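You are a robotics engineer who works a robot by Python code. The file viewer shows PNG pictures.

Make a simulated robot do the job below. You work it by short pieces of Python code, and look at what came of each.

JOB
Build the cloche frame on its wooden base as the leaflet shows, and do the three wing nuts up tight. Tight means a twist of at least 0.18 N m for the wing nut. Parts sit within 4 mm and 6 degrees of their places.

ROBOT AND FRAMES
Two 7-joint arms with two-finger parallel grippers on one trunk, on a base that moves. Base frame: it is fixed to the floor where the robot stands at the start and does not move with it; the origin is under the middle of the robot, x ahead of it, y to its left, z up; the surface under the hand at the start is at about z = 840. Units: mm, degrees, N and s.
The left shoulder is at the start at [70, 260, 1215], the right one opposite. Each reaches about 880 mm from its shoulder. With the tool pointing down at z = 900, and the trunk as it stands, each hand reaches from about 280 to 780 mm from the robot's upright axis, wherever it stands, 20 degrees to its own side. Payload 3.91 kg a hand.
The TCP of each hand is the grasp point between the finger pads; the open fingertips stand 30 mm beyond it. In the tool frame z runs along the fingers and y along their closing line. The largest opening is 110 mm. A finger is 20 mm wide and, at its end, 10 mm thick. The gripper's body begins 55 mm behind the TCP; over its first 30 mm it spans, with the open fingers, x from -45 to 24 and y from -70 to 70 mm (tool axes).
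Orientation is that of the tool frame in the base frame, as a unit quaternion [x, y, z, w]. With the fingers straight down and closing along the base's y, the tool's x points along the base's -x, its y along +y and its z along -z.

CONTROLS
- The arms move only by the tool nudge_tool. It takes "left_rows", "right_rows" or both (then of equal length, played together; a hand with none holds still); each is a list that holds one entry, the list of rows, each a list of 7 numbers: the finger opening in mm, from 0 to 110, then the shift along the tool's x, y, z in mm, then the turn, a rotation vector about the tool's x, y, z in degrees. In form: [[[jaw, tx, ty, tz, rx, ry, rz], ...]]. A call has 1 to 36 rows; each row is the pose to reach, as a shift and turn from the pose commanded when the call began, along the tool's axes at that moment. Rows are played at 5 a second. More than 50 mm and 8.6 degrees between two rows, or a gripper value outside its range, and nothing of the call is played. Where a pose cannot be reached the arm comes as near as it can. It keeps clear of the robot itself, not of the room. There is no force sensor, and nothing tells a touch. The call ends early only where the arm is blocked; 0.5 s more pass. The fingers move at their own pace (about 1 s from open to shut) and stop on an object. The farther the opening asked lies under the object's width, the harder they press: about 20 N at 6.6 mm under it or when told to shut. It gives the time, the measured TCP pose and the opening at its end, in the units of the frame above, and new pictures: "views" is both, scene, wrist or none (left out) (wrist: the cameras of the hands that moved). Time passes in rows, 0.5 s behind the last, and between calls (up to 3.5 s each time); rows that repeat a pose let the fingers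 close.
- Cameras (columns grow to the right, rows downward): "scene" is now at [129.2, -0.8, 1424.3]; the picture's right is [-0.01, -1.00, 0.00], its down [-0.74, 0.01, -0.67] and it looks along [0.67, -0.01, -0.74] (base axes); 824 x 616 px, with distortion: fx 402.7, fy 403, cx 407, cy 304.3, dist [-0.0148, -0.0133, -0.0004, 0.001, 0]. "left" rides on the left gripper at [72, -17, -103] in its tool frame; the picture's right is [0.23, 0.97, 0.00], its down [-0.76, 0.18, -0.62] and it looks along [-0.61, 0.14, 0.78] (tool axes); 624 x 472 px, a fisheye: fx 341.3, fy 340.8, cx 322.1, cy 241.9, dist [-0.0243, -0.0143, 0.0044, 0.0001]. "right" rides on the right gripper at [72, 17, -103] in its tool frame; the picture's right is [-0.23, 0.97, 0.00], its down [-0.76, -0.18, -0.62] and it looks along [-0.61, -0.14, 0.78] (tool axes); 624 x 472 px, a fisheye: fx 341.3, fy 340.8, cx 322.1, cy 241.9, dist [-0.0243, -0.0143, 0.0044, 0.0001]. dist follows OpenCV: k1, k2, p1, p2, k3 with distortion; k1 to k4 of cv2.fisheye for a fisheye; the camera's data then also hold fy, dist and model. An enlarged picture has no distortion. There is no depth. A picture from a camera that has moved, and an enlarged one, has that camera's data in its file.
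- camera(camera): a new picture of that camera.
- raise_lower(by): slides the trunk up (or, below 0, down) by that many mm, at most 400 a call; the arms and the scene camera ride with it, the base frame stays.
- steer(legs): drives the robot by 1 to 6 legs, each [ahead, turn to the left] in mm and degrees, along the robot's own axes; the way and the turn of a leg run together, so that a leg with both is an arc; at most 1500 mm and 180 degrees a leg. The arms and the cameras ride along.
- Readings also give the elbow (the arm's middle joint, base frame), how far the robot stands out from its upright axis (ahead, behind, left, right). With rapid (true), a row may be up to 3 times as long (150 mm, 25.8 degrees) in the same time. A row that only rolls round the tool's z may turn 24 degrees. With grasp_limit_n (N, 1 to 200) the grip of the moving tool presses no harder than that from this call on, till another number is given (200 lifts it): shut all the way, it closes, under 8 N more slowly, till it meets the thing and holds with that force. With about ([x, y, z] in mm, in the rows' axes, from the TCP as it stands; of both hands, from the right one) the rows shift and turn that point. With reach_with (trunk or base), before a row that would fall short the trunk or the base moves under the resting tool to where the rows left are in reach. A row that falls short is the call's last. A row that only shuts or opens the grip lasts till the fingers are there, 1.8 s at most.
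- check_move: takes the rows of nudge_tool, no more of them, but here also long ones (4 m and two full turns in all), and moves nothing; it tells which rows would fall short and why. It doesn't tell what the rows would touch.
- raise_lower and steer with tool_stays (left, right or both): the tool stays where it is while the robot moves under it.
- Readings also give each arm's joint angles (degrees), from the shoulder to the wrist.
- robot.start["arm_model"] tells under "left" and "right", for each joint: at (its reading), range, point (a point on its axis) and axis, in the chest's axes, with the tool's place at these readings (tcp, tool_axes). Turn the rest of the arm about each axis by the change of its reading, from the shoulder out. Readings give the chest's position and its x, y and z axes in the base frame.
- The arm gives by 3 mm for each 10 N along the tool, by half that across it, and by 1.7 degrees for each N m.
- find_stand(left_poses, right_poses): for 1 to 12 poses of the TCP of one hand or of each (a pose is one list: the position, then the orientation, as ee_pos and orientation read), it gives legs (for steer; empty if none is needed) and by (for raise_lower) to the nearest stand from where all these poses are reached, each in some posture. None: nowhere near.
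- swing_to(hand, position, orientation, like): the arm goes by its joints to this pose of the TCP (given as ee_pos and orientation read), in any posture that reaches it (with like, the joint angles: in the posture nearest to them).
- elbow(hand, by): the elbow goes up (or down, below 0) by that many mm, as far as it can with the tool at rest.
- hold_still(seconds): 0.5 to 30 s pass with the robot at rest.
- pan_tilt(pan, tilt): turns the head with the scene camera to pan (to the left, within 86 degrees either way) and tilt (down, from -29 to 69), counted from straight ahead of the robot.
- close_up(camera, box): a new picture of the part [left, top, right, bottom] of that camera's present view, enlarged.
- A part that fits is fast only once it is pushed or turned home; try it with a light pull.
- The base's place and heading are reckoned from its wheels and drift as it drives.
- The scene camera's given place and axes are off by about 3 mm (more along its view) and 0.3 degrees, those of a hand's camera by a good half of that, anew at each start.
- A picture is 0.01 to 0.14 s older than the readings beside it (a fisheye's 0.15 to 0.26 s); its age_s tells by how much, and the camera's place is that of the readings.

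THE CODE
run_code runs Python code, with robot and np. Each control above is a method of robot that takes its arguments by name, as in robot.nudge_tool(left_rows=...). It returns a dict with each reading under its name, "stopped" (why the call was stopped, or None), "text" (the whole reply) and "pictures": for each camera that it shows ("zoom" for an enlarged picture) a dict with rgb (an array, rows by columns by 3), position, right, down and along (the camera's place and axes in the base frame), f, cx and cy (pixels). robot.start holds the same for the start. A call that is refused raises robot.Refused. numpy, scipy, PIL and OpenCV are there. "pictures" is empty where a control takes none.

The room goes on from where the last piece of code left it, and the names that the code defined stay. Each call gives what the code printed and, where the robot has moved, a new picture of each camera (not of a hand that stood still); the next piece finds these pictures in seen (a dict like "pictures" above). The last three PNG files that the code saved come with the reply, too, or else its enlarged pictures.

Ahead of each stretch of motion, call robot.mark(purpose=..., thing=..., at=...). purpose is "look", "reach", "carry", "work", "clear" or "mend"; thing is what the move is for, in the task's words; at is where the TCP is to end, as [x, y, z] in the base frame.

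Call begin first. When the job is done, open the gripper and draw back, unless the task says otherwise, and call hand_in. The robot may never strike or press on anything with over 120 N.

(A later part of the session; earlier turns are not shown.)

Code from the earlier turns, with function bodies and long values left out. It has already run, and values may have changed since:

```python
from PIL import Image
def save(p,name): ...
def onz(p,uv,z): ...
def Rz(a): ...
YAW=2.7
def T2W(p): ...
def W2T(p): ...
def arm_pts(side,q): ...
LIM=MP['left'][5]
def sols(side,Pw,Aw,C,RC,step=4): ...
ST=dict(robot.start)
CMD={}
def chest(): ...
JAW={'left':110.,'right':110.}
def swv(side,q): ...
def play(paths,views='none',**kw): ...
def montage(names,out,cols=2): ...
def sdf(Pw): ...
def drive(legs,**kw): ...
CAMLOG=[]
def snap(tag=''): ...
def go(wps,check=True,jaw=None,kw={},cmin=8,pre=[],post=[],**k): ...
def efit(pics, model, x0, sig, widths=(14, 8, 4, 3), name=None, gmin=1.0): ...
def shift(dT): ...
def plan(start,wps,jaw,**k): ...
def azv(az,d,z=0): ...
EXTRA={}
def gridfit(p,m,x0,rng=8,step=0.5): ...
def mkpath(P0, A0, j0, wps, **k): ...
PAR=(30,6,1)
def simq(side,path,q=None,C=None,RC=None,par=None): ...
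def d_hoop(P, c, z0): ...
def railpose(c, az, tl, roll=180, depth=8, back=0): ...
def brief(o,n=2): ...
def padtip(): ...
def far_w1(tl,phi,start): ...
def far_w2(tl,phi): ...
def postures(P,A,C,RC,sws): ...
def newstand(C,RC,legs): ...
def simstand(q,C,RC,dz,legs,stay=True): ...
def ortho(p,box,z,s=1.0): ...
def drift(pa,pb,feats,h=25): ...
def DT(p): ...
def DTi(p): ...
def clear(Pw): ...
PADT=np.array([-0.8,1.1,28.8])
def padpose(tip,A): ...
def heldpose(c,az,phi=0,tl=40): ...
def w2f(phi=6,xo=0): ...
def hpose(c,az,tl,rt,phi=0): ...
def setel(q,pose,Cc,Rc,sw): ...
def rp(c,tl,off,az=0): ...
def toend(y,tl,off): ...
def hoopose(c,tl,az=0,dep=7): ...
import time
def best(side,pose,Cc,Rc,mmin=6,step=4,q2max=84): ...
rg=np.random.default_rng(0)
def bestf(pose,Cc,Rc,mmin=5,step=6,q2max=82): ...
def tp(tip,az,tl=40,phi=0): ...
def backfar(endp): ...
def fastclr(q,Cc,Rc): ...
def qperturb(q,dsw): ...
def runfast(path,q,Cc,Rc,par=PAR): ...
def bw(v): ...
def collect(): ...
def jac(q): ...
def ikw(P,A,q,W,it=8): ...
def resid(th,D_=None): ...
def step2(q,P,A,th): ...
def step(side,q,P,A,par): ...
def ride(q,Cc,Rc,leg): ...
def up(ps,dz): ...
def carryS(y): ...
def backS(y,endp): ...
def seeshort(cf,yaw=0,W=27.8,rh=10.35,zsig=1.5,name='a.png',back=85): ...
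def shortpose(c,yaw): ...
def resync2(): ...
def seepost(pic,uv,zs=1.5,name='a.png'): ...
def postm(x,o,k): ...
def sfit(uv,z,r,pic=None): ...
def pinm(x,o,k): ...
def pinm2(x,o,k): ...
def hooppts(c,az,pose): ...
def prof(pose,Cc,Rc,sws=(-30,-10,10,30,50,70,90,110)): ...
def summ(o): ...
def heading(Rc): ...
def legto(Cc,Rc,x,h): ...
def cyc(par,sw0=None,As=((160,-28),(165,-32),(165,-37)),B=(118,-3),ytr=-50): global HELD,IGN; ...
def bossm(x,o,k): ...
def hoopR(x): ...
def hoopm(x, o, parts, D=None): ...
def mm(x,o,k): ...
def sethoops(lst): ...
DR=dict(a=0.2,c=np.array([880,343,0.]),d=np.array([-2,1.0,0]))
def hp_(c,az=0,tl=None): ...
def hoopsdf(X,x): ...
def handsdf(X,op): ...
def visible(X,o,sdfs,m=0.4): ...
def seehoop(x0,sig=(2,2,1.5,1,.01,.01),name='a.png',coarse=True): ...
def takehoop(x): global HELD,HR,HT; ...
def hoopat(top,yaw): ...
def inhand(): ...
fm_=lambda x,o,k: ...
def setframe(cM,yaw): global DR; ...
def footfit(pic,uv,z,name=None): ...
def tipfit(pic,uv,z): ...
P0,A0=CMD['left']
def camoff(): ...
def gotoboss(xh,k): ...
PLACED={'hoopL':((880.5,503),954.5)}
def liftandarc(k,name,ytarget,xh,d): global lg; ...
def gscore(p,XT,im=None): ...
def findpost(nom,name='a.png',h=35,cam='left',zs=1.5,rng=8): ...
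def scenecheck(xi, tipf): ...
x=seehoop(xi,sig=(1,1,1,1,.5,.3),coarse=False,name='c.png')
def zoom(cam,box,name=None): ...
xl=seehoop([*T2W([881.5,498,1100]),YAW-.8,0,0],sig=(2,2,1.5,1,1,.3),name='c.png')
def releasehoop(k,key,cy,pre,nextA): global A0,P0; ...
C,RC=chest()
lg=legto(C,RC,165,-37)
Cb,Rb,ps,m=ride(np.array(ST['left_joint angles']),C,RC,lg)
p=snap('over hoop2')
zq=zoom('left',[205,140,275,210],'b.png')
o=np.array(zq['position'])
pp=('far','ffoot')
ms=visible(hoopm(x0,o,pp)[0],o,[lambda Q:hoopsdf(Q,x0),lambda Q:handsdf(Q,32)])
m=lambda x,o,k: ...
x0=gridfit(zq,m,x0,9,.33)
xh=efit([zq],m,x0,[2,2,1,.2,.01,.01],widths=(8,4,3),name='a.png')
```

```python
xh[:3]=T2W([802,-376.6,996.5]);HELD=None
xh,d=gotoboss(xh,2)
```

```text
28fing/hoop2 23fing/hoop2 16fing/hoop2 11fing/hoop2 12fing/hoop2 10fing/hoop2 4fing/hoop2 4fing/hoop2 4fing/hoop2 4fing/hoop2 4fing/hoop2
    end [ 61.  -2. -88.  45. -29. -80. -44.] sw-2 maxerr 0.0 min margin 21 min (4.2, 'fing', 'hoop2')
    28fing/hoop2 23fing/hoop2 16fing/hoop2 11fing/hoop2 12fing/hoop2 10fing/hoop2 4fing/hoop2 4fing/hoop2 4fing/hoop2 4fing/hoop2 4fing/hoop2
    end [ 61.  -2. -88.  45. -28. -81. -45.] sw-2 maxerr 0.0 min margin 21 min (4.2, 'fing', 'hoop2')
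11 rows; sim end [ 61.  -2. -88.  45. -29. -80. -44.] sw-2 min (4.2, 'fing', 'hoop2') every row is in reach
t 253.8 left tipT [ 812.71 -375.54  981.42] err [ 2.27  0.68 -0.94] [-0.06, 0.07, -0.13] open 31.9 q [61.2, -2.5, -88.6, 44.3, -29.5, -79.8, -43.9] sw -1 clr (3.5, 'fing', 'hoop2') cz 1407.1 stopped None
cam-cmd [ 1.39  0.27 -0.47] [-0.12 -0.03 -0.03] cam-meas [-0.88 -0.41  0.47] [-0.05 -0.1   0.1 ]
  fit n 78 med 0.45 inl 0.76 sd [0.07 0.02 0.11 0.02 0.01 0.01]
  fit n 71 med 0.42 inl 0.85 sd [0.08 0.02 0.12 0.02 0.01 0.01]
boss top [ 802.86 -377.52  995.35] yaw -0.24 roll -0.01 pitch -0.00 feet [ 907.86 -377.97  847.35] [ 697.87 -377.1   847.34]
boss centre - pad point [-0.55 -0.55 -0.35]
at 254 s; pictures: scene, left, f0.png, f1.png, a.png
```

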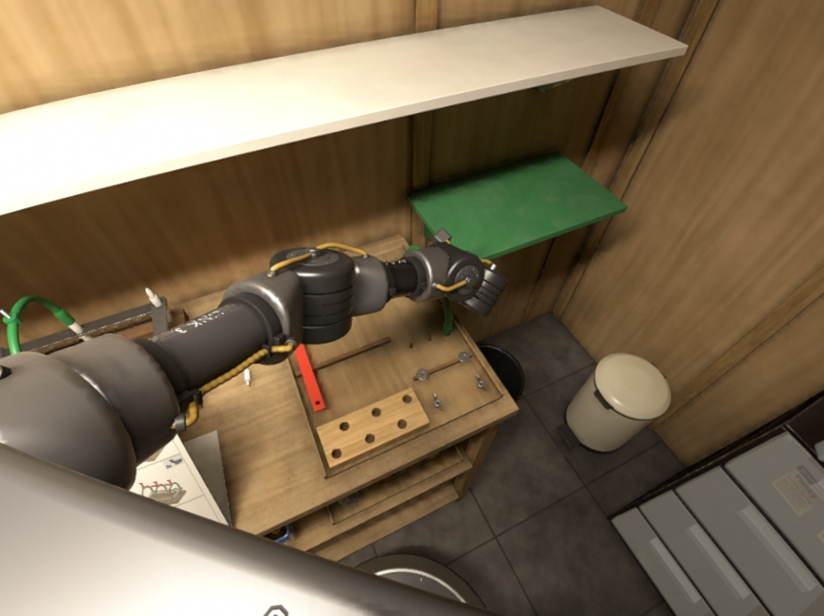

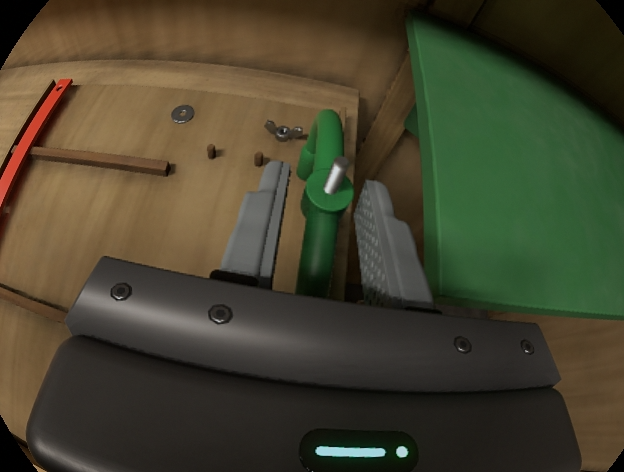

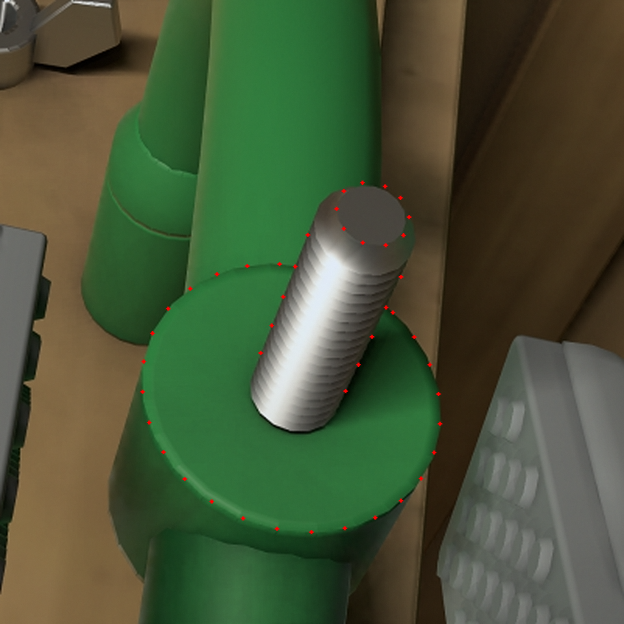

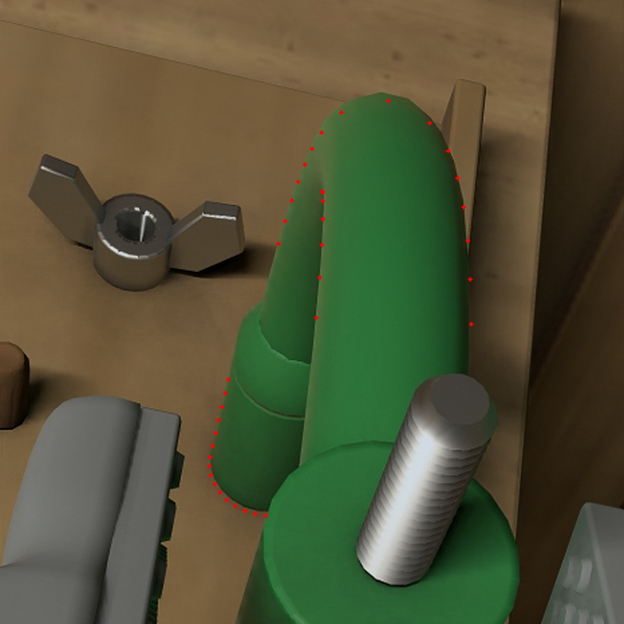

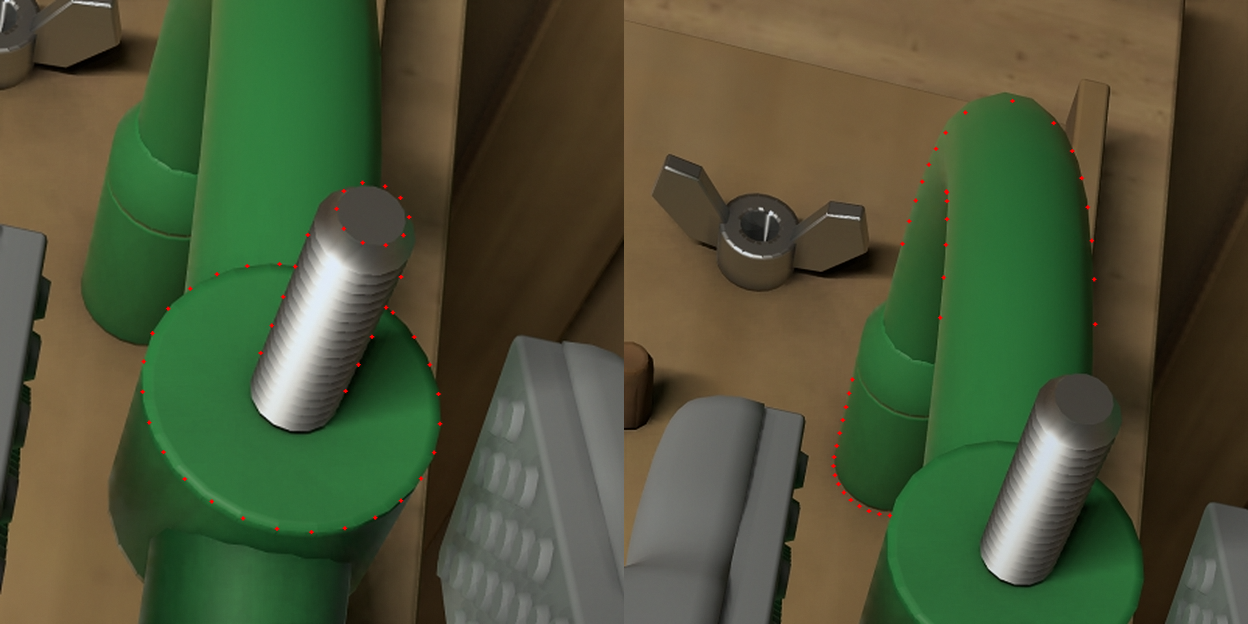

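```python
NUTPIC2=zoom('left',[258,105,312,159]);WPIC2=zoom('left',[160,92,204,136])
def allsol(pose,Cc,Rc,mmin=8,step=3):
    o=sols('left',*pose,Cc,Rc,step)
    if o is None:return None
    q,d,mar,E=o;ok=(mar>mmin)&(q[:,1]<84)&(q[:,3]>18)&(d>15)
    return (q[ok],d[ok],E[ok],mar[ok]) if ok.any() else None
t0=time.time();RS3=[]
while time.time()-t0<40:
    x=rg.uniform(40,195);y=rg.uniform(-15,25);hd=rg.uniform(-60,5);cz=rg.uniform(1000,1430);Cc=np.array([x,y,cz]);Rc=Rz(hd)
    for tl_ in(60,66,72):
        o=allsol(railpose([879,312,1130],90,tl_,depth=6),Cc,Rc)
        if o is None:continue
        q,d,E,mar=o
        for fam_,sel in(('q3<0,q5<0',(q[:,2]<0)&(q[:,4]<0)),('q3<0,q5>0',(q[:,2]<0)&(q[:,4]>0)),('q3>0,q5<0',(q[:,2]>0)&(q[:,4]<0)),('q3>0,q5>0',(q[:,2]>0)&(q[:,4]>0))):
            if sel.any():k=np.argmax(np.where(sel,d,-9));RS3.append((fam_,d[k],x,y,hd,cz,tl_,q[k],E[k],int((sel&(d>20)).sum())))
for f in sorted(set(r[0] for r in RS3)):
    L_=sorted([r for r in RS3 if r[0]==f],key=lambda r:-r[1]);print(f,len(L_))
    for r in L_[:60:6]:print('  ',np.round(r[1:7]),r[7].round(),r[8].round(),r[9])
```

```text
q3<0,q5<0 23
   [  39.   73.  -14.  -15. 1354.   72.] [  73.   20.  -67.   25.   -3. -107.  -73.] [ 574.  225. 1258.] 5
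   [  34.  130.   -9.   -4. 1402.   72.] [  70.    5.  -70.   18.   -1. -104.  -70.] [ 579.  219. 1284.] 2
   [  26.   48.   -6.  -17. 1295.   66.] [  80.   20.  -62.   19.   -3. -105.  -79.] [ 567.  215. 1245.] 2
   [  18.   74.   -8.  -16. 1398.   66.] [  70.   20.  -61.   23.   -0. -104.  -73.] [ 574.  225. 1285.] 0
q3<0,q5>0 63
   [  52.   48.    1.  -26. 1416.   72.] [  64.   30.  -65.   24.   17. -104.  -85.] [ 579.  213. 1276.] 6
   [  51.   63.   -1.  -22. 1402.   72.] [  66.   26.  -69.   26.   20. -107.  -88.] [ 579.  223. 1267.] 3
   [  51.   95.   -6.  -16. 1420.   72.] [  65.   18.  -73.   23.   28. -106.  -94.] [ 583.  218. 1272.] 2
   [  51.   55.    1.  -29. 1418.   72.] [  61.   30.  -69.   19.   44. -104. -109.] [ 587.  194. 1263.] 2
   [  38.  130.   -9.   -4. 1402.   72.] [  70.    5.  -71.   18.    3. -104.  -73.] [ 579.  218. 1282.] 1
   [  32.  140.   -1.   -2. 1407.   66.] [  69.    3.  -70.   23.   16. -106.  -85.] [ 578.  235. 1282.] 3
   [  32.   60.   -7.  -30. 1414.   66.] [  61.   32.  -66.   20.   62. -105. -127.] [ 598.  188. 1262.] 1
   [  31.   45.   21.  -23. 1369.   66.] [  70.   25.  -64.   24.   18. -107.  -91.] [ 574.  228. 1262.] 3
   [  31.   73.  -14.  -15. 1354.   66.] [  72.   19.  -68.   24.   24. -107.  -97.] [ 573.  221. 1252.] 2
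   [  31.   45.   -9.  -30. 1416.   66.] [  61.   33.  -62.   23.   45. -103. -112.] [ 584.  197. 1269.] 3
q3>0,q5<0 4681
   [  59.   55.   -8.  -43. 1022.   72.] [120.  25. 128.  42. -75.  50.  17.] [ 626.   65. 1170.] 20
   [  58.   43.   20.  -60. 1010.   72.] [136.  39. 118.  51. -73.  40.  20.] [ 629.   45. 1198.] 18
   [  58.   59.  -14.  -52. 1002.   72.] [133.  33. 123.  53. -72.  39.  20.] [ 630.   43. 1198.] 17
   [  57.   43.   13.  -43. 1071.   72.] [115.  25. 132.  44. -75.  50.  23.] [ 621.   72. 1194.] 19
   [  57.   93.    3.  -36. 1026.   72.] [122.  13. 136.  54. -75.  47.  23.] [ 623.   69. 1202.] 18
   [  57.   86.   19.  -38. 1022.   72.] [121.  13. 132.  53. -74.  51.  23.] [ 621.   70. 1191.] 18
   [  57.  130.   -8.  -27. 1009.   72.] [122.   2. 137.  56. -74.  51.  23.] [ 621.   70. 1191.] 17
   [  57.  110.  -12.  -34. 1000.   72.] [125.  10. 134.  57. -73.  47.  23.] [ 623.   60. 1196.] 17
   [  57.   70.   22.  -38. 1039.   72.] [117.  15. 130.  48. -73.  54.  23.] [ 619.   74. 1183.] 18
   [  57.  158.   -7.  -22. 1000.   72.] [123.  -6. 139.  57. -73.  53.  23.] [ 620.   73. 1187.] 11
q3>0,q5>0 3528
   [  51.   87.   24.  -14. 1123.   72.] [102. -12. 106.  41.   2.  80.  89.] [ 564.  116. 1194.] 9
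   [  51.   63.    1.  -24. 1076.   72.] [106.  -2. 100.  48.   5.  74.  86.] [ 573.   77. 1177.] 11
   [  51.  103.    1.  -13. 1094.   72.] [105. -15. 105.  47.   3.  76.  86.] [ 569.   90. 1185.] 10
   [  51.   76.   -2.  -20. 1113.   72.] [104.  -7. 104.  50.   1.  73.  86.] [ 572.   75. 1196.] 10
   [  51.   49.   11.  -25. 1101.   72.] [104.  -0. 102.  44.   2.  76.  86.] [ 569.   90. 1186.] 10
   [  51.   95.   23.  -17. 1113.   72.] [104. -14. 106.  51.   0.  75.  86.] [ 570.   85. 1196.] 10
   [  51.  162.    4.  -48. 1001.   72.] [118.   4.  83.  95.   0.  43.  68.] [ 668.  -77. 1180.] 11
   [  51.   86.   13.  -35. 1003.   72.] [112.   2.  87.  65.  14.  64.  83.] [ 602.   16. 1148.] 14
   [  51.   79.   20.  -29. 1070.   72.] [108.  -4.  99.  61.   3.  67.  83.] [ 584.   41. 1183.] 11
   [  51.   78.   -5.  -28. 1088.   72.] [107.  -3. 100.  62.   2.  65.  83.] [ 588.   30. 1193.] 11
at 254 s; pictures: 683_zoom.png, 684_zoom.png
```

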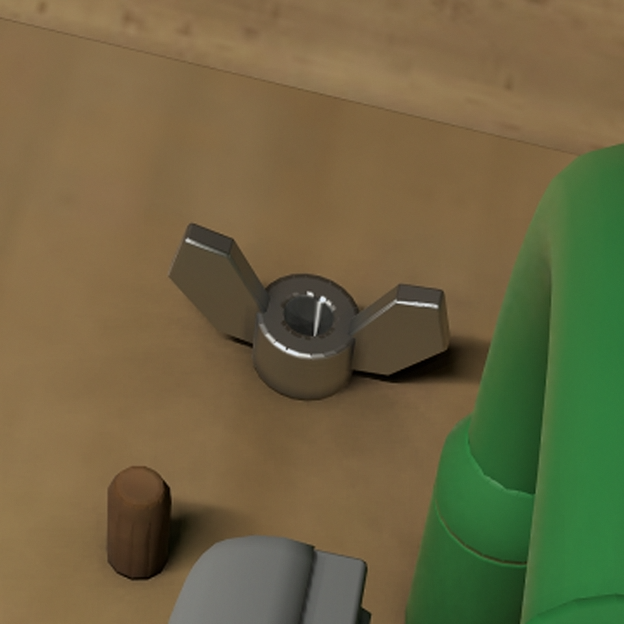

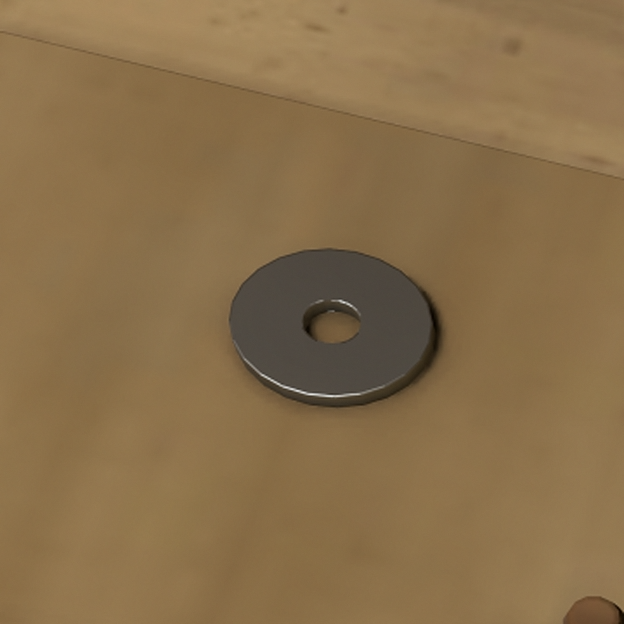

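```python
def allsolS(side,pose,Cc,Rc,mmin=8,step=3):
    o=sols(side,*pose,Cc,Rc,step)
    if o is None:return None
    q,d,mar,E=o;ok=(mar>mmin)&(q[:,1]<84)&(q[:,3]>18)&(d>10)
    return (q[ok],d[ok],E[ok],mar[ok]) if ok.any() else None
t0=time.time();RS4=[]
while time.time()-t0<35:
    x=rg.uniform(100,195);y=rg.uniform(-15,35);hd=rg.uniform(5,70);cz=rg.uniform(1050,1430);Cc=np.array([x,y,cz]);Rc=Rz(hd)
    for yy,tl_ in((312,59),(366,60),(366,64)):
        o=allsolS('right',railpose([879,yy,1128],90,tl_,depth=6),Cc,Rc)
        if o is None:continue
        q,d,E,mar=o;sc=np.minimum(d,mar*2.5);k=np.argmax(sc);RS4.append((yy,tl_,sc[k],d[k],mar[k],x,y,hd,cz,q[k],E[k],int((d>20).sum())))
for yy,tl_ in((312,59),(366,60),(366,64)):
    L_=sorted([r for r in RS4 if r[0]==yy and r[1]==tl_],key=lambda r:-r[2]);print(yy,tl_,len(L_))
    for r in L_[:200:20]:print('  ',np.round(r[3:9]),r[9].round(),r[10].round(),r[11])
```

```text
312 59 926
   [  23.    9.  174.   -3.   29. 1184.] [  85.   -2.    9.   23.  -75.  -46. -163.] [ 688.   -9. 1184.] 1
   [  17.   11.  161.   -6.   28. 1351.] [ 70.  -7.  27.  22. -55. -55. 161.] [ 650.   -6. 1246.] 0
   [  17.   11.  107.   -1.   40. 1135.] [ 87.  -2.  59.  38. -54. -95. 161.] [ 628.   78. 1129.] 0
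   [  17.   11.  151.   -4.   41. 1405.] [ 58.  -4.  54.  47. -69. -75. 161.] [ 624.   64. 1220.] 0
   [  17.   10.  147.    4.   34. 1233.] [ 76. -13.  58.  45. -60. -91. 161.] [ 622.   79. 1158.] 0
   [  17.    8.  113.   -9.   51. 1374.] [ 64.   4.  73.  49. -76. -89. 161.] [ 618.  106. 1215.] 0
   [  17.   11.  145.   12.   39. 1276.] [  74.  -12.   74.   54.  -72. -102.  161.] [ 616.  123. 1181.] 0
   [  17.    9.  163.   -6.   29. 1280.] [ 71. -14.  43.  37. -56. -76. 161.] [ 633.   32. 1183.] 0
   [  17.   11.  157.   -6.   29. 1379.] [ 68.  -4.  23.  19. -55. -49. 161.] [ 654.  -10. 1267.] 0
   [  17.   11.  110.   30.   35. 1051.] [ 97.   2.  50.  20. -47. -88. 161.] [ 641.   43. 1120.] 0
366 60 1120
   [  26.   11.  187.  -10.   37. 1084.] [  94.    0.   17.   20.  -73.  -56. -160.] [ 705.   38. 1142.] 2
   [  24.    9.  145.   12.   39. 1276.] [  72.    8.    7.   34.  -74.  -40. -163.] [ 684.   41. 1192.] 1
   [  23.    9.  144.   -1.   40. 1250.] [  77.    8.    5.   30.  -73.  -39. -163.] [ 686.   35. 1194.] 1
   [  22.    9.  180.   -1.   33. 1248.] [  77.   -1.    2.   29.  -69.  -39. -163.] [ 693.   25. 1195.] 1
   [  21.    9.  150.   11.   39. 1297.] [  70.    8.    5.   36.  -73.  -38. -163.] [ 685.   37. 1197.] 1
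   [  20.   11.  154.   -1.   46. 1371.] [ 61.  -5.  58.  51. -66. -79. 161.] [ 621.  116. 1200.] 0
   [  20.   11.  103.   21.   40. 1242.] [ 77.   2.  47.  30. -56. -75. 161.] [ 631.   82. 1178.] 0
   [  20.   10.  168.   34.   42. 1350.] [ 65. -12.  70.  58. -74. -92. 161.] [ 615.  159. 1199.] 0
   [  20.   11.  113.  -12.   48. 1307.] [ 68.   3.  54.  41. -61. -78. 161.] [ 625.  100. 1186.] 0
   [  20.   11.  160.  -11.   49. 1340.] [ 65.  -7.  69.  58. -70. -90. 161.] [ 615.  148. 1190.] 0
366 64 1565
   [  33.   13.  186.   -4.   33. 1233.] [  75.    0.   -2.   36.  -71.  -33. -157.] [ 700.   18. 1165.] 5
   [  32.   14.  165.    1.   34. 1345.] [ 65.  -9.  38.  33. -54. -60. 158.] [ 639.   50. 1209.] 7
   [  32.   14.  157.  -12.   37. 1349.] [ 65.  -6.  38.  32. -54. -59. 158.] [ 641.   48. 1212.] 10
   [  32.   14.  103.   21.   40. 1242.] [ 76.   0.  53.  33. -56. -76. 158.] [ 624.   89. 1167.] 15
   [  32.   14.  170.    7.   45. 1408.] [ 56.  -7.  60.  52. -68. -74. 158.] [ 619.  114. 1210.] 11
   [  32.   14.  106.   -7.   47. 1346.] [ 65.   6.  50.  34. -60. -66. 158.] [ 628.   77. 1206.] 25
   [  32.   14.  158.    5.   42. 1360.] [ 61.  -8.  56.  48. -64. -75. 158.] [ 620.  104. 1193.] 11
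   [  32.   14.  125.  -10.   50. 1397.] [ 59.   5.  55.  41. -64. -66. 158.] [ 626.   88. 1217.] 25
   [  32.   14.  101.  -13.   53. 1393.] [ 60.  12.  53.  35. -63. -62. 158.] [ 629.   81. 1224.] 25
   [  32.   14.  104.   -6.   42. 1248.] [ 76.   2.  48.  29. -54. -70. 158.] [ 631.   68. 1176.] 25
at 254 s; pictures: none, as the robot has not moved
```

```python
t0=time.time();RS3=[]
while time.time()-t0<45:
    x=rg.uniform(40,195);y=rg.uniform(-15,25);hd=rg.uniform(-55,5);cz=rg.uniform(1000,1430);Cc=np.array([x,y,cz]);Rc=Rz(hd)
    for yy,tl_ in((312,59),(366,63)):
        o=allsolS('left',railpose([879,yy,1127],90,tl_,depth=6),Cc,Rc,4)
        if o is None:continue
        q,d,E,mar=o;sc=np.minimum(d,mar*2.5)
        for fam_,sel in(('q3<0',(q[:,2]<0)),('q3>0,q5<-30',(q[:,2]>0)&(q[:,4]<-30)),('q3>0,q5>-30',(q[:,2]>0)&(q[:,4]>-30))):
            if sel.any():k=np.argmax(np.where(sel,sc,-9));RS3.append(((fam_,yy,int(cz//150)*150),sc[k],d[k],mar[k],x,y,hd,cz,q[k],E[k],int((sel&(d>15)).sum())))
for f in sorted(set(r[0] for r in RS3)):
    L_=sorted([r for r in RS3 if r[0]==f],key=lambda r:-r[1]-r[10]*.2);print(f,len(L_))
    for r in L_[:12:4]:print('  ',np.round(r[2:8]),r[8].round(),r[9].round(),r[10])
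```

```text
('q3<0', 312, 1050) 5
   [  14.    6.   83.  -12.   -8. 1191.] [  90.   10.  -57.   19.   -5. -109.  -85.] [ 567.  225. 1209.] 0
   [  12.    4.   52.   21.  -16. 1184.] [  90.   17.  -64.   18.   15. -111. -103.] [ 571.  225. 1196.] 0
('q3<0', 312, 1200) 123
   [  14.    6.   91.   -9.  -10. 1347.] [  73.   15.  -59.   30.    8. -109.  -85.] [ 571.  250. 1256.] 0
   [  14.    7.   97.   -8.   -5. 1256.] [  84.    7.  -59.   21.    1. -108.  -85.] [ 566.  233. 1232.] 0
   [  14.    7.  131.  -12.    2. 1309.] [  79.    1.  -61.   24.    5. -108.  -85.] [ 568.  241. 1249.] 0
('q3<0', 312, 1350) 182
   [  15.    6.   52.   -8.  -36. 1406.] [  59.   39.  -58.   20.   78. -105. -145.] [ 611.  178. 1262.] 0
   [  14.    6.  117.   13.   -6. 1388.] [  70.    9.  -62.   29.   13. -109.  -85.] [ 576.  260. 1273.] 0
   [  14.    7.   44.   -4.  -29. 1424.] [  58.   39.  -47.   40.   13. -108.  -85.] [ 575.  254. 1278.] 0
('q3<0', 366, 1050) 54
   [  24.    9.   57.  -10.  -14. 1183.] [  88.   21.  -69.   18.   26. -106. -115.] [ 568.  237. 1183.] 14
   [  24.    7.   83.  -12.   -8. 1191.] [  87.   15.  -69.   22.   21. -108. -109.] [ 567.  256. 1186.] 12
   [  18.    6.   68.   -7.  -13. 1167.] [  89.   19.  -72.   21.   29. -109. -118.] [ 572.  247. 1173.] 4
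('q3<0', 366, 1200) 233
   [  27.   12.   42.  -14.  -33. 1346.] [  65.   41.  -59.   19.   72. -100. -145.] [ 601.  204. 1232.] 4
   [  24.   11.   47.    3.  -21. 1330.] [  72.   29.  -65.   24.   39. -104. -115.] [ 573.  248. 1236.] 15
   [  24.   11.   75.   13.  -14. 1334.] [  74.   18.  -68.   19.   40. -104. -115.] [ 574.  248. 1241.] 15
('q3<0', 366, 1350) 288
   [  25.   17.   50.   13.  -34. 1429.] [  56.   38.  -52.   21.   63.  -98. -130.] [ 595.  221. 1269.] 20
   [  25.   15.   42.   -2.  -29. 1371.] [  64.   36.  -60.   21.   58. -100. -130.] [ 588.  222. 1246.] 20
   [  25.   18.   51.  -13.  -31. 1419.] [  57.   39.  -52.   23.   58.  -97. -127.] [ 589.  219. 1265.] 18
('q3>0,q5<-30', 312, 900) 597
   [  21.    8.   47.  -12.  -46. 1015.] [119.  35. 115.  25. -76.  74.   5.] [ 639.   95. 1145.] 10
   [  20.   10.   47.   10.  -46. 1016.] [118.  31. 115.  28. -74.  75.   8.] [ 634.   98. 1151.] 9
   [  19.    9.   66.   12.  -40. 1021.] [119.  22. 123.  35. -75.  70.  11.] [ 628.   97. 1170.] 10
('q3>0,q5<-30', 312, 1050) 1228
   [  19.    8.   53.  -10.  -36. 1076.] [109.  24. 125.  24. -76.  76.  11.] [ 627.  112. 1167.] 8
   [  19.    8.   52.    5.  -36. 1083.] [110.  21. 128.  29. -76.  72.  14.] [ 623.  110. 1183.] 8
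   [  19.    8.   62.    3.  -37. 1062.] [115.  20. 130.  34. -76.  67.  14.] [ 624.  101. 1189.] 8
('q3>0,q5<-30', 312, 1200) 474
   [  17.    7.  131.    0.  -10. 1202.] [ 94.  -8. 130.  21. -77.  82.  23.] [ 612.  153. 1208.] 4
   [  16.    8.   88.   24.  -20. 1223.] [ 92.   2. 131.  21. -76.  81.  26.] [ 610.  155. 1218.] 3
   [  16.   10.  102.   -3.  -15. 1211.] [ 94.  -1. 133.  22. -74.  79.  26.] [ 609.  146. 1216.] 3
('q3>0,q5<-30', 312, 1350) 147
   [  14.    6.  168.    1.   -3. 1362.] [ 81. -15. 141.  20. -73.  71.  41.] [ 607.  161. 1282.] 0
   [  13.    6.  127.    2.  -10. 1357.] [ 83.  -8. 141.  23. -65.  71.  47.] [ 601.  153. 1288.] 0
   [  13.    5.   96.   19.  -17. 1361.] [ 83.  -0. 142.  22. -65.  71.  47.] [ 601.  154. 1287.] 0
('q3>0,q5<-30', 366, 900) 670
   [  31.   13.   56.   11.  -45. 1012.] [127.  31. 125.  40. -71.  54.  14.] [ 627.  114. 1183.] 14
   [  31.   12.   46.  -12.  -52. 1030.] [135.  41. 124.  41. -72.  44.  14.] [ 630.  100. 1206.] 14
   [  31.   15.   44.   -3.  -50. 1035.] [131.  38. 124.  42. -69.  48.  17.] [ 627.  102. 1207.] 14
('q3>0,q5<-30', 366, 1050) 1635
   [  30.   13.   53.  -10.  -36. 1076.] [116.  25. 134.  36. -70.  56.  20.] [ 618.  124. 1200.] 15
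   [  30.   14.   44.   13.  -45. 1055.] [125.  32. 130.  43. -70.  50.  20.] [ 621.  114. 1214.] 14
   [  30.   14.   48.   19.  -37. 1067.] [115.  23. 130.  36. -70.  61.  20.] [ 616.  132. 1189.] 13
('q3>0,q5<-30', 366, 1200) 748
   [  28.   12.   99.   12.  -14. 1219.] [ 92.   1. 134.  21. -72.  73.  29.] [ 604.  181. 1213.] 14
   [  28.   16.   52.   17.  -25. 1203.] [ 92.  15. 130.  18. -68.  76.  29.] [ 602.  179. 1199.] 13
   [  27.   14.  133.    8.   -4. 1232.] [ 89.  -9. 128.  19. -66.  80.  35.] [ 596.  197. 1210.] 12
('q3>0,q5<-30', 366, 1350) 225
   [  25.   11.  132.  -11.   -6. 1353.] [ 81.  -6. 136.  20. -59.  70.  50.] [ 593.  185. 1271.] 10
   [  25.   12.  141.   12.   -6. 1399.] [ 77.  -8. 135.  20. -57.  71.  56.] [ 594.  195. 1292.] 9
   [  25.   12.  116.    3.   -9. 1355.] [ 82.  -5. 135.  24. -54.  70.  56.] [ 590.  182. 1282.] 8
('q3>0,q5>-30', 312, 900) 588
   [  13.   15.  132.    5.   -8. 1001.] [117.  -8. 118.  24.  14.  95.  89.] [ 573.  178. 1161.] 0
   [  13.   17.  118.    2.   -8. 1029.] [114.  -6. 118.  21.  11.  96.  89.] [ 571.  185. 1168.] 0
   [  13.    8.  142.   13.   -3. 1044.] [114. -15. 121.  27.   9.  93.  89.] [ 567.  177. 1182.] 0
('q3>0,q5>-30', 312, 1050) 958
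   [  13.   11.  134.  -10.   -1. 1070.] [110. -12. 121.  18.   8.  95.  89.] [ 568.  190. 1181.] 0
   [  13.   12.  128.    4.   -3. 1069.] [110. -11. 121.  19.   7.  96.  89.] [ 568.  193. 1182.] 0
   [  13.    7.  123.    8.   -1. 1168.] [101. -16. 122.  23.  -5.  90.  86.] [ 561.  182. 1225.] 0
('q3>0,q5>-30', 312, 1200) 261
   [  13.   12.   96.   17.   -6. 1225.] [ 96. -11. 122.  21. -13.  89.  83.] [ 562.  183. 1244.] 0
   [  13.   11.   97.   22.   -7. 1262.] [ 94. -12. 125.  27. -16.  84.  83.] [ 564.  170. 1269.] 0
   [  13.    6.  122.    8.   -1. 1200.] [ 98. -17. 123.  24. -11.  88.  83.] [ 561.  177. 1238.] 0
('q3>0,q5>-30', 312, 1350) 15
   [  13.   17.   95.    7.  -10. 1365.] [ 83.  -6. 127.  21. -27.  81.  80.] [ 572.  173. 1299.] 0
   [  12.   16.   74.  -12.  -15. 1362.] [ 85.  -0. 131.  26. -29.  75.  77.] [ 576.  146. 1308.] 0
   [  12.   16.   99.   -7.   -9. 1366.] [ 84.  -7. 129.  24. -27.  78.  80.] [ 574.  160. 1306.] 0
('q3>0,q5>-30', 366, 900) 737
   [  26.   39.   53.   -7.  -35. 1000.] [120.  18. 108.  44. -29.  71.  47.] [ 596.  105. 1166.] 14
   [  25.   36.   42.  -13.  -35. 1036.] [117.  19. 111.  44. -29.  69.  50.] [ 593.  102. 1185.] 13
   [  25.   15.  143.   -3.  -17. 1002.] [122.  -8. 120.  57. -30.  68.  50.] [ 593.  103. 1187.] 13
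('q3>0,q5>-30', 366, 1050) 1660
   [  25.   31.   54.    2.  -29. 1060.] [113.  11. 116.  44. -30.  71.  53.] [ 586.  118. 1194.] 12
   [  25.   29.   54.    9.  -22. 1087.] [107.   6. 117.  34. -29.  78.  56.] [ 577.  153. 1185.] 12
   [  25.   14.  116.    5.  -11. 1062.] [111.  -9. 120.  41. -28.  77.  56.] [ 578.  147. 1184.] 12
('q3>0,q5>-30', 366, 1200) 686
   [  25.   12.   96.   17.   -6. 1225.] [ 96. -11. 120.  31. -11.  79.  83.] [ 562.  185. 1250.] 8
   [  24.   26.   50.    3.  -17. 1241.] [ 95.   3. 120.  30. -15.  76.  80.] [ 565.  171. 1255.] 8
   [  24.   18.   76.    6.  -11. 1218.] [ 97.  -5. 120.  32. -14.  77.  80.] [ 564.  171. 1249.] 8
('q3>0,q5>-30', 366, 1350) 204
   [  24.   12.  130.   13.   -2. 1388.] [ 78. -11. 123.  18. -29.  79.  80.] [ 573.  212. 1296.] 4
   [  24.   19.   75.   11.  -13. 1357.] [ 82.   1. 125.  21. -25.  77.  80.] [ 571.  195. 1289.] 4
   [  24.   19.   99.   -7.   -9. 1366.] [ 83.  -4. 127.  25. -29.  73.  77.] [ 576.  180. 1298.] 4
at 254 s; pictures: none, as the robot has not moved
```

```python
def rgpose(c,az,tl_=63,off_=23):return railpose(np.array(c,float)+azv(az,off_),az,tl_,depth=6)
def rgw(v,tl_=63):
    # ridge centre waypoints
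    return [(*rgpose([809,-64,900],0,tl_),0),(*rgpose([820,v[0],1110],v[1],tl_),0),(*rgpose([v[2],150,1133],v[3],tl_),0),(*rgpose([v[4],270,1132],v[5],tl_),0),(*rgpose([879,343,1128],90,tl_),0),(*rgpose([879,343,1104],90,tl_),0)]
def fastclr2(q,Cc,Rc):
    P,A,o=arm_pts('left',q);X=np.vstack([o['w6'],o['w5'],o['l56'],o['fore'][::2],o['elb'],o['up'][::3]]);return float(sdf(X@Rc.T+Cc).min())
def runfast2(path,q,Cc,Rc,par=PAR):
    m=1e9;mar=1e9;ee=0;q4=1e9;dq=0
    for j,P,A in path:
        qn,e=step('left',q,Rc.T@(P-Cc),Rc.T@A,par);dq=max(dq,np.abs(qn-q).max());q=qn;m=min(m,fastclr2(q,Cc,Rc));mm=np.minimum(q-LIM[:,0],LIM[:,1]-q);mar=min(mar,np.delete(mm,3).min());q4=min(q4,q[3]);ee=max(ee,e)
        if ee>5:break
    return m,mar,q4,ee,dq,q
pkr=rgpose([809,-64,863],0);t0=time.time();RR=[]
while time.time()-t0<50:
    hd=rg.uniform(-42,-8);sx=rg.uniform(215,320);sy=rg.uniform(110,240);cz=rg.choice([1408,1350]);Rc=Rz(hd);Cc=np.array([sx,sy,cz])-Rc@[69.8,260.2,0]
    v=[rg.uniform(-30,40),rg.uniform(0,35),rg.uniform(840,885),rg.uniform(25,60),rg.uniform(865,890),rg.uniform(60,85)];sw=rg.uniform(-35,30)
    try:q=setel(None,pkr,Cc,Rc,sw)
    except Exception:continue
    r_=runfast2(plan(pkr,rgw(v),0,v=45,w=7),q,Cc,Rc);RR.append((min(r_[0],r_[1]*3,(r_[2]-10)*2.5) if r_[3]<.5 else -99,r_,Cc,hd,(sx,sy),swv('left',q),v))
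print(len(RR))
for r in sorted(RR,key=lambda r:-r[0])[:16]:print(round(r[0]),np.round(r[1][:5]),r[1][5].round(),r[2].round(),round(r[3]),np.round(r[4]),round(r[5]),np.round(r[6]))
```

```text
261
15 [15. 11. 40.  0. 14.] [  64.   40.  -53.   40.    4. -101.  -85.] [  83. -113. 1350.] -17 [226. 115.] 1 [ 21.  11. 871.  32. 883.  64.]
15 [15.  6. 40.  0.  9.] [  62.   43.  -50.   40.    2. -106.  -81.] [  42.  -20. 1350.] -26 [219. 184.] 5 [-22.  23. 885.  59. 883.  62.]
15 [15.  8. 35.  0. 12.] [ 67.  32. -58.  35.  10. -98. -91.] [ 105. -129. 1350.] -10 [220. 115.] 1 [ 36.  21. 845.  30. 867.  72.]
15 [15. 14. 18.  0. 14.] [  55.   45.  -40.   18.   33.  -86. -107.] [  23.  -54. 1408.] -35 [230. 117.] -26 [ 10.  25. 856.  45. 867.  61.]
15 [15.  7. 39.  0. 13.] [  56.   53.  -43.   39.   12. -100.  -92.] [  29.  -71. 1350.] -32 [226. 113.] -19 [ 20.   5. 871.  50. 866.  73.]
15 [15.  7. 44.  0. 15.] [  48.   59.  -31.   44.   -4. -104.  -77.] [  10.  -20. 1350.] -39 [229. 137.] 13 [ -2.  24. 878.  55. 881.  68.]
15 [15.  8. 27.  0. 12.] [  61.   28.  -59.   27.   43.  -95. -113.] [ 107.  -85. 1408.] -14 [239. 149.] -22 [-26.  21. 856.  42. 870.  66.]
14 [14. 10. 18.  0. 17.] [  64.   22.  -56.   18.   32.  -86. -106.] [ 122. -135. 1408.] -9 [230. 112.] -29 [-22.  31. 848.  29. 884.  70.]
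14 [14.  7. 36.  0. 10.] [ 55.  44. -47.  36.  13. -98. -88.] [  54.  -64. 1408.] -27 [234. 137.] 8 [ -8.  33. 855.  56. 881.  69.]
14 [14.  5. 30.  0. 10.] [  54.   45.  -47.   30.   26. -103.  -95.] [  10.   63. 1408.] -38 [226. 223.] -15 [ 33.  23. 868.  33. 877.  69.]
14 [14.  7. 19.  0. 12.] [ 64.  26. -57.  19.  24. -96. -94.] [  57.    7. 1408.] -21 [217. 224.] -24 [ 28.  24. 856.  27. 874.  71.]
14 [14.  5. 24.  0. 13.] [  52.   48.  -41.   24.   34.  -92. -106.] [  14.  -18. 1408.] -38 [230. 143.] -18 [  2.  23. 853.  28. 869.  80.]
14 [14.  6. 42.  0. 10.] [  55.   52.  -47.   42.   21. -103.  -99.] [  41.  -71. 1350.] -30 [233. 118.] -6 [ -9.  15. 854.  37. 874.  74.]
14 [14.  5. 35.  0. 10.] [  68.   28.  -63.   35.   24. -106.  -98.] [  88.  -38. 1350.] -13 [216. 200.] -12 [ -5.  32. 858.  33. 885.  73.]
14 [14. 11. 32.  0. 11.] [ 61.  37. -51.  32.   0. -96. -76.] [  68.  -74. 1408.] -21 [225. 145.] 15 [ -0.  31. 847.  31. 879.  73.]
14 [14. 11. 28.  0. 10.] [  55.   42.  -49.   28.   41.  -95. -111.] [  49.  -51. 1408.] -29 [238. 142.] -25 [  9.  12. 877.  36. 885.  70.]
at 254 s; pictures: none, as the robot has not moved
```

```python
import inspect
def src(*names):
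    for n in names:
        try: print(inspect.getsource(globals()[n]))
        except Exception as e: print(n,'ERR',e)
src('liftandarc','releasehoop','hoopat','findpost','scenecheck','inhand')
print(xh,d)
print(CMD,JAW)
```

```text
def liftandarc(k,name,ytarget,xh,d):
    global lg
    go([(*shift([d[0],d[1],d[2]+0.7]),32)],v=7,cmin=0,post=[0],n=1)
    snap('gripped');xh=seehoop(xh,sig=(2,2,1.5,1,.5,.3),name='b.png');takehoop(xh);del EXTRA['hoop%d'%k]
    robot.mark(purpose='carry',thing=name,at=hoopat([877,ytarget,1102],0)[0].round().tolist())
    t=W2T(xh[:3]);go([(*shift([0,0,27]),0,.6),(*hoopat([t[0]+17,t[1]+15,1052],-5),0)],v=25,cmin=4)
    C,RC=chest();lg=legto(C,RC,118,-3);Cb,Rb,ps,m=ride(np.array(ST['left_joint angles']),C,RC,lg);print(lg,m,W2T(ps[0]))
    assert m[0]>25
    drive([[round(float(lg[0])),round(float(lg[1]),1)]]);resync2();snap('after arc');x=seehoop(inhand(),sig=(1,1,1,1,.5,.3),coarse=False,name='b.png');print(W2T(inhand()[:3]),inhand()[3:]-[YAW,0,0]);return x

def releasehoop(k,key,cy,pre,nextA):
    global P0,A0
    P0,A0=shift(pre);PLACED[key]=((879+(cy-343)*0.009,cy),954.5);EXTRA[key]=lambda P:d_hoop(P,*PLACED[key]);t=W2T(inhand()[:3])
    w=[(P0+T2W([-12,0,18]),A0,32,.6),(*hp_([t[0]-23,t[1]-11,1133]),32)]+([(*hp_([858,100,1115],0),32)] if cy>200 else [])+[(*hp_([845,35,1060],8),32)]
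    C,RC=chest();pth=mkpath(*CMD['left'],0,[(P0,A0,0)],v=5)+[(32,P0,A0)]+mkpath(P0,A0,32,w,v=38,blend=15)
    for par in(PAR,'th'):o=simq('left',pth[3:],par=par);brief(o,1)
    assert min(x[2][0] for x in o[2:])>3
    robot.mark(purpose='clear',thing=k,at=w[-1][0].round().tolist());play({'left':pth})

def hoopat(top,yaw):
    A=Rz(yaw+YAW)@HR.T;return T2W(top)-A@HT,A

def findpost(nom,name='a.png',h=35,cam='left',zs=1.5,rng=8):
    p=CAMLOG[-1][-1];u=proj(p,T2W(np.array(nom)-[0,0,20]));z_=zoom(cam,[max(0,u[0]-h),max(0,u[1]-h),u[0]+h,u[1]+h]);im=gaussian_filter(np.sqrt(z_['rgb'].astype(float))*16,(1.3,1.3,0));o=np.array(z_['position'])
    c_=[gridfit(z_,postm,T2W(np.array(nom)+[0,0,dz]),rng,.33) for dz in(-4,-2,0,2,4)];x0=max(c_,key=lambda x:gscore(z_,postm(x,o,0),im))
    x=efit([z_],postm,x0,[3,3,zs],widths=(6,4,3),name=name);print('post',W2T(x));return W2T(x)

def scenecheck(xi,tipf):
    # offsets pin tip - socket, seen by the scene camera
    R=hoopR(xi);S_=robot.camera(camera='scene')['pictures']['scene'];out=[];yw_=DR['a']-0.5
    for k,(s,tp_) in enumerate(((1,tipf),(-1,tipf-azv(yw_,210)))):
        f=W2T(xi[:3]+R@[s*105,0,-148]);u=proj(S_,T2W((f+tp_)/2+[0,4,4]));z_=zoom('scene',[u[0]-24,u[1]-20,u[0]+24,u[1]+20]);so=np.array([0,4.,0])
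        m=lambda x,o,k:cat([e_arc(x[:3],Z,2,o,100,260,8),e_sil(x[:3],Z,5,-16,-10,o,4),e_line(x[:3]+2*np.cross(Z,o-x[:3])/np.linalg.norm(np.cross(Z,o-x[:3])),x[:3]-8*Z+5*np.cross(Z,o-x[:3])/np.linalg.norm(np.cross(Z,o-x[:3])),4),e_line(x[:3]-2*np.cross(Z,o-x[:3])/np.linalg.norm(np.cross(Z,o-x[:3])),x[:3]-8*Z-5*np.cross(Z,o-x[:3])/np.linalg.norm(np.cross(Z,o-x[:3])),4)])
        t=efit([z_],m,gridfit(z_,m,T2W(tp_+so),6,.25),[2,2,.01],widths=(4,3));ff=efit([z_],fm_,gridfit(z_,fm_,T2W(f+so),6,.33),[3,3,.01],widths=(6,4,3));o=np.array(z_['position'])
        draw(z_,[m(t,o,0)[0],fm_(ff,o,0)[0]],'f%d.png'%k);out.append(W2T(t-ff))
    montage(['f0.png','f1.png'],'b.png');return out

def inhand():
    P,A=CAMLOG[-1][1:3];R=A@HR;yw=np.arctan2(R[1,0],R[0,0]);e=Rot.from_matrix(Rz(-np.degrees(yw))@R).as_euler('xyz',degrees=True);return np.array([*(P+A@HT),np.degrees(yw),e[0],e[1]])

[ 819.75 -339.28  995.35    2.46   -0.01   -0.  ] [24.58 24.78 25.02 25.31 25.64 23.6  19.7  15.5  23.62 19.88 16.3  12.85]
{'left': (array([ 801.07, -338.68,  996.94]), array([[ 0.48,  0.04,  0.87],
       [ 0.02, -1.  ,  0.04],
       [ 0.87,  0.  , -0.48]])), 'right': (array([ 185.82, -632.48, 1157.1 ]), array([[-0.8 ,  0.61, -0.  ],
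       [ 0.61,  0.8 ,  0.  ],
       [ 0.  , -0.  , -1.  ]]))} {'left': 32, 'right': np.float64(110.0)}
at 254 s; pictures: none, as the robot has not moved
```

```python
snap('astride again');xh=seehoop(xh);P,A=CAMLOG[-1][1:3];d=W2T(xh[:3]-[0,0,10]-(P+A@(PADT-[0,0,8])));print('boss centre - pad point',d)
print(list(EXTRA),PLACED,DR,ST['left_joint angles'],chest()[0],heading(chest()[1]))
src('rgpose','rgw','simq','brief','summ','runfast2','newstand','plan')
```

```text
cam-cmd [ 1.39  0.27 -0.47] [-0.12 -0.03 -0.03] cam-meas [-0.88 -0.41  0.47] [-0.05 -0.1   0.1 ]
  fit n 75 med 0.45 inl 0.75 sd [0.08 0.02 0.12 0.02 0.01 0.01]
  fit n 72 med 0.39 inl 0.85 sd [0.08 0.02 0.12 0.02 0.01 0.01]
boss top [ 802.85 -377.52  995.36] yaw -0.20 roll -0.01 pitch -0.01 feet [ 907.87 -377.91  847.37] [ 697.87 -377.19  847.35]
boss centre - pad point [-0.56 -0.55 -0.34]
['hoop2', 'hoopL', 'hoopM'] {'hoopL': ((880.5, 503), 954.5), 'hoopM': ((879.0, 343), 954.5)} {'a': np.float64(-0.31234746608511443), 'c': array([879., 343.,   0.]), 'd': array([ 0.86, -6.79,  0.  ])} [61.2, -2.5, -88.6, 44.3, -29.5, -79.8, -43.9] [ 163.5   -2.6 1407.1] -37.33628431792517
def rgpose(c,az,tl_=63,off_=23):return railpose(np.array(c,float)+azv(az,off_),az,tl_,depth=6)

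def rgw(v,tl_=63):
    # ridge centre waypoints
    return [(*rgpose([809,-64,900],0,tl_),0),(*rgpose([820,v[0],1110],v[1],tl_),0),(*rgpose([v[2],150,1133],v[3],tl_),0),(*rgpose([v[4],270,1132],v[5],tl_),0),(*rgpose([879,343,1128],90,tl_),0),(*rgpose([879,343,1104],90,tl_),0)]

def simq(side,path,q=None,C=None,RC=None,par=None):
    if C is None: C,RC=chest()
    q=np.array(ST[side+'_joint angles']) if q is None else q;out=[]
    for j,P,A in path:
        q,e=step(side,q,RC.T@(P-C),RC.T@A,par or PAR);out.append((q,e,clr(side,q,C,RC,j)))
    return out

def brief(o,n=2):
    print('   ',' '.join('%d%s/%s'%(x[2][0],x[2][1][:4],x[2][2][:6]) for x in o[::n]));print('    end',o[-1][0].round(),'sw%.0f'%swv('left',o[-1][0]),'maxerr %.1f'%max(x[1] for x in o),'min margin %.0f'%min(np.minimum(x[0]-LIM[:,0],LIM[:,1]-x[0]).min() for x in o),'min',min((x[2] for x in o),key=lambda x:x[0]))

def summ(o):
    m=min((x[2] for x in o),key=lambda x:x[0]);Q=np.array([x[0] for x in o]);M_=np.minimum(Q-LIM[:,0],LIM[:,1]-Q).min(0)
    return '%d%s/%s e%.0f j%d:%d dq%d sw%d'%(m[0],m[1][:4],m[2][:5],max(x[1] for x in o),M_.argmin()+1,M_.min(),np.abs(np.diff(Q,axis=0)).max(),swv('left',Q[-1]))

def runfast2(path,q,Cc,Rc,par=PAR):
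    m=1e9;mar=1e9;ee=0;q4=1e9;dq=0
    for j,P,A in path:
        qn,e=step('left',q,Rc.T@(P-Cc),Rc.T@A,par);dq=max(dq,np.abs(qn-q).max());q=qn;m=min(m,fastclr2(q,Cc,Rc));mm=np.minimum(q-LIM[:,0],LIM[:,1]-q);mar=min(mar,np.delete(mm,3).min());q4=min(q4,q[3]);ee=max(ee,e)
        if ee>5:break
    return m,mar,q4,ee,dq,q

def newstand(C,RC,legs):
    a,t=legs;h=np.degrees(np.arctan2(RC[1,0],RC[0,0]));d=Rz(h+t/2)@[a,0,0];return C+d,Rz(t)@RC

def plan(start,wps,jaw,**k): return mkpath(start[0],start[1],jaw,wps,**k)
at 254 s; pictures: f0.png, f1.png, a.png
```

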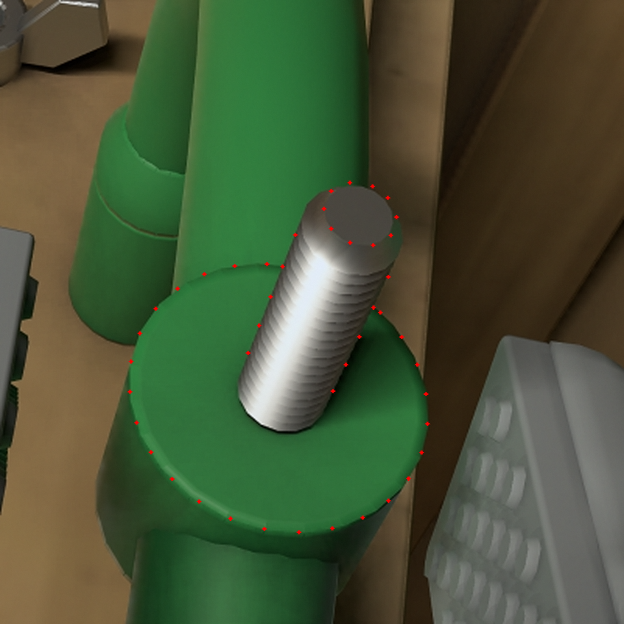

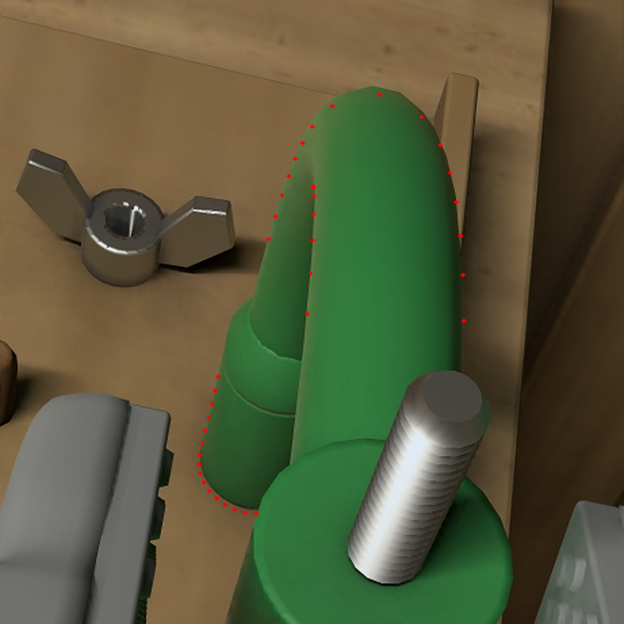

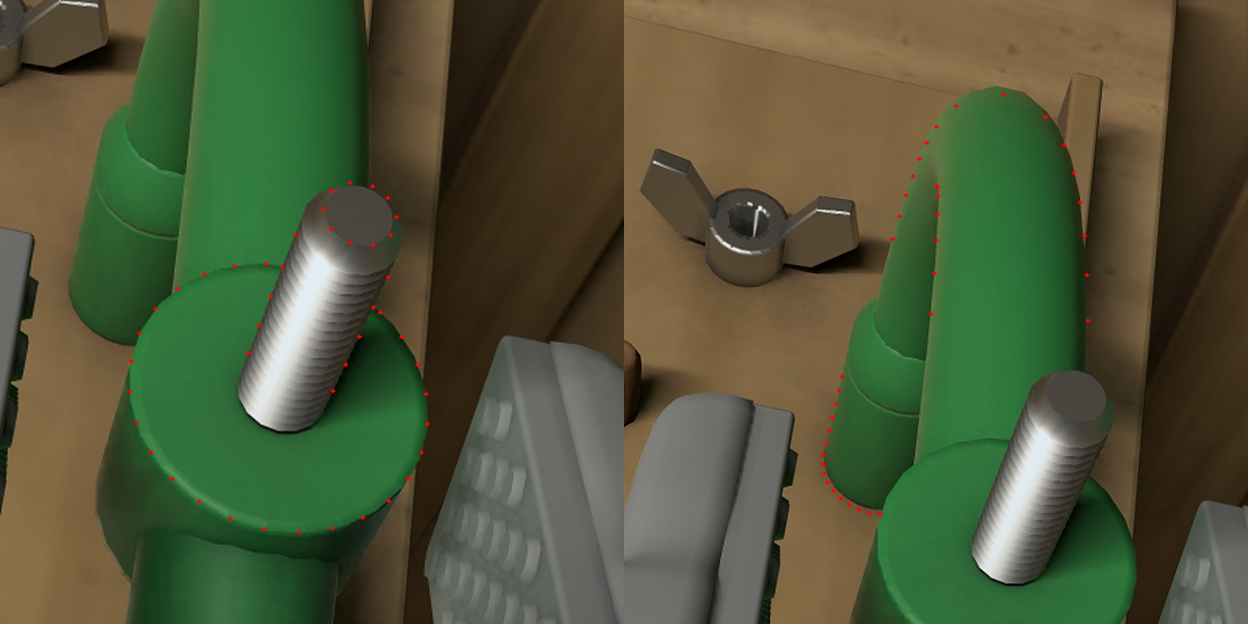

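```python
x=liftandarc(2,'third hoop',178,xh,d)
```

```text
2 rows; sim end [ 61.  -3. -88.  45. -29. -80. -44.] sw-1 min (0.9, 'fing', 'hoop2') every row is in reach
t 254.7 left tipT [ 811.16 -376.56  981.22] err [ 1.28  0.2  -1.5 ] [-0.06, 0.07, -0.13] open 18.7 q [61.2, -2.6, -88.6, 44.2, -29.4, -79.7, -43.9] sw -1 clr (0.0, 'fing', 'hoop2') cz 1407.1 stopped None
cam-cmd [ 1.6   0.57 -1.69] [ 0.08  0.08 -0.09] cam-meas [ 0.32  0.37 -0.19] [0.14 0.01 0.04]
  fit n 66 med 0.31 inl 0.83 sd [0.08 0.02 0.11 0.05 0.05 0.04]
  fit n 66 med 0.28 inl 0.88 sd [0.08 0.02 0.11 0.05 0.05 0.04]
boss top [ 803.88 -377.14  994.99] yaw -0.04 roll -0.50 pitch -0.45 feet [ 910.05 -378.51  847.83] [ 700.05 -378.36  846.17]
6 rows; sim end [ 63.   7. -81.  62. -39. -85. -45.] sw-7 min (46.4, 'fing', 'green') every row is in reach
t 256.3 left tipT [ 828.89 -360.17 1036.69] err [ 0.3   1.41 -1.43] [-0.02, -0.15, 0.24] open 18.7 q [63.3, 6.9, -81.6, 62.0, -38.7, -85.2, -44.6] sw -6 clr (65.4, 'held', 'green') cz 1407.1 stopped None
[np.float64(-48.4720712617216), np.float64(34.33628431792517)] (29.4, 'held', 'postFR') [ 843.03   81.15 1050.81]
t 258.9 left tipT [ 868.91   87.59 1036.29] err [-2.54  0.57 -1.83] [0.08, -0.13, 0.21] open 18.7 q [63.3, 6.9, -81.6, 61.9, -38.7, -85.1, -44.6] sw -6 clr (34.2, 'held', 'postFR') cz 1408.7 stopped None
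t 258.9 right tipT [ 464.   -519.13 1126.3 ] err [-3.5 -0.1 -0.8] [0.0, -0.0, -0.02] open 110.1 q [127.6, 69.3, -137.2, 116.9, -74.3, 6.1, 133.1] sw 30 clr (276.2, 'w6', 'shelf') cz 1408.7 stopped None
None [120.8, 15.2, -3.5] [119.5, 14.1, 1408.7] [[0.9981, -0.0617, -0.0002], [0.0617, 0.9981, -0.0004], [0.0002, 0.0003, 1.0]]
resync by [-2.97  0.29 -1.62]
cam-cmd [-0.43 -0.28  0.21] [-0.09  0.08  0.  ] cam-meas [-0.86 -0.56  0.41] [-0.19  0.15  0.  ]
  fit n 67 med 0.36 inl 0.88 sd [0.08 0.03 0.11 0.05 0.05 0.04]
  fit n 67 med 0.32 inl 0.94 sd [0.08 0.03 0.12 0.05 0.05 0.04]
boss top [ 861.88   82.32 1050.59] yaw 29.00 roll 0.07 pitch -0.39 feet [954.51 133.87 903.31] [770.84  32.08 901.87]
[ 861.92   82.34 1050.56] [29.01 -0.08  0.07]
at 259 s; pictures: scene, right, left, f0.png, f1.png, b.png
```

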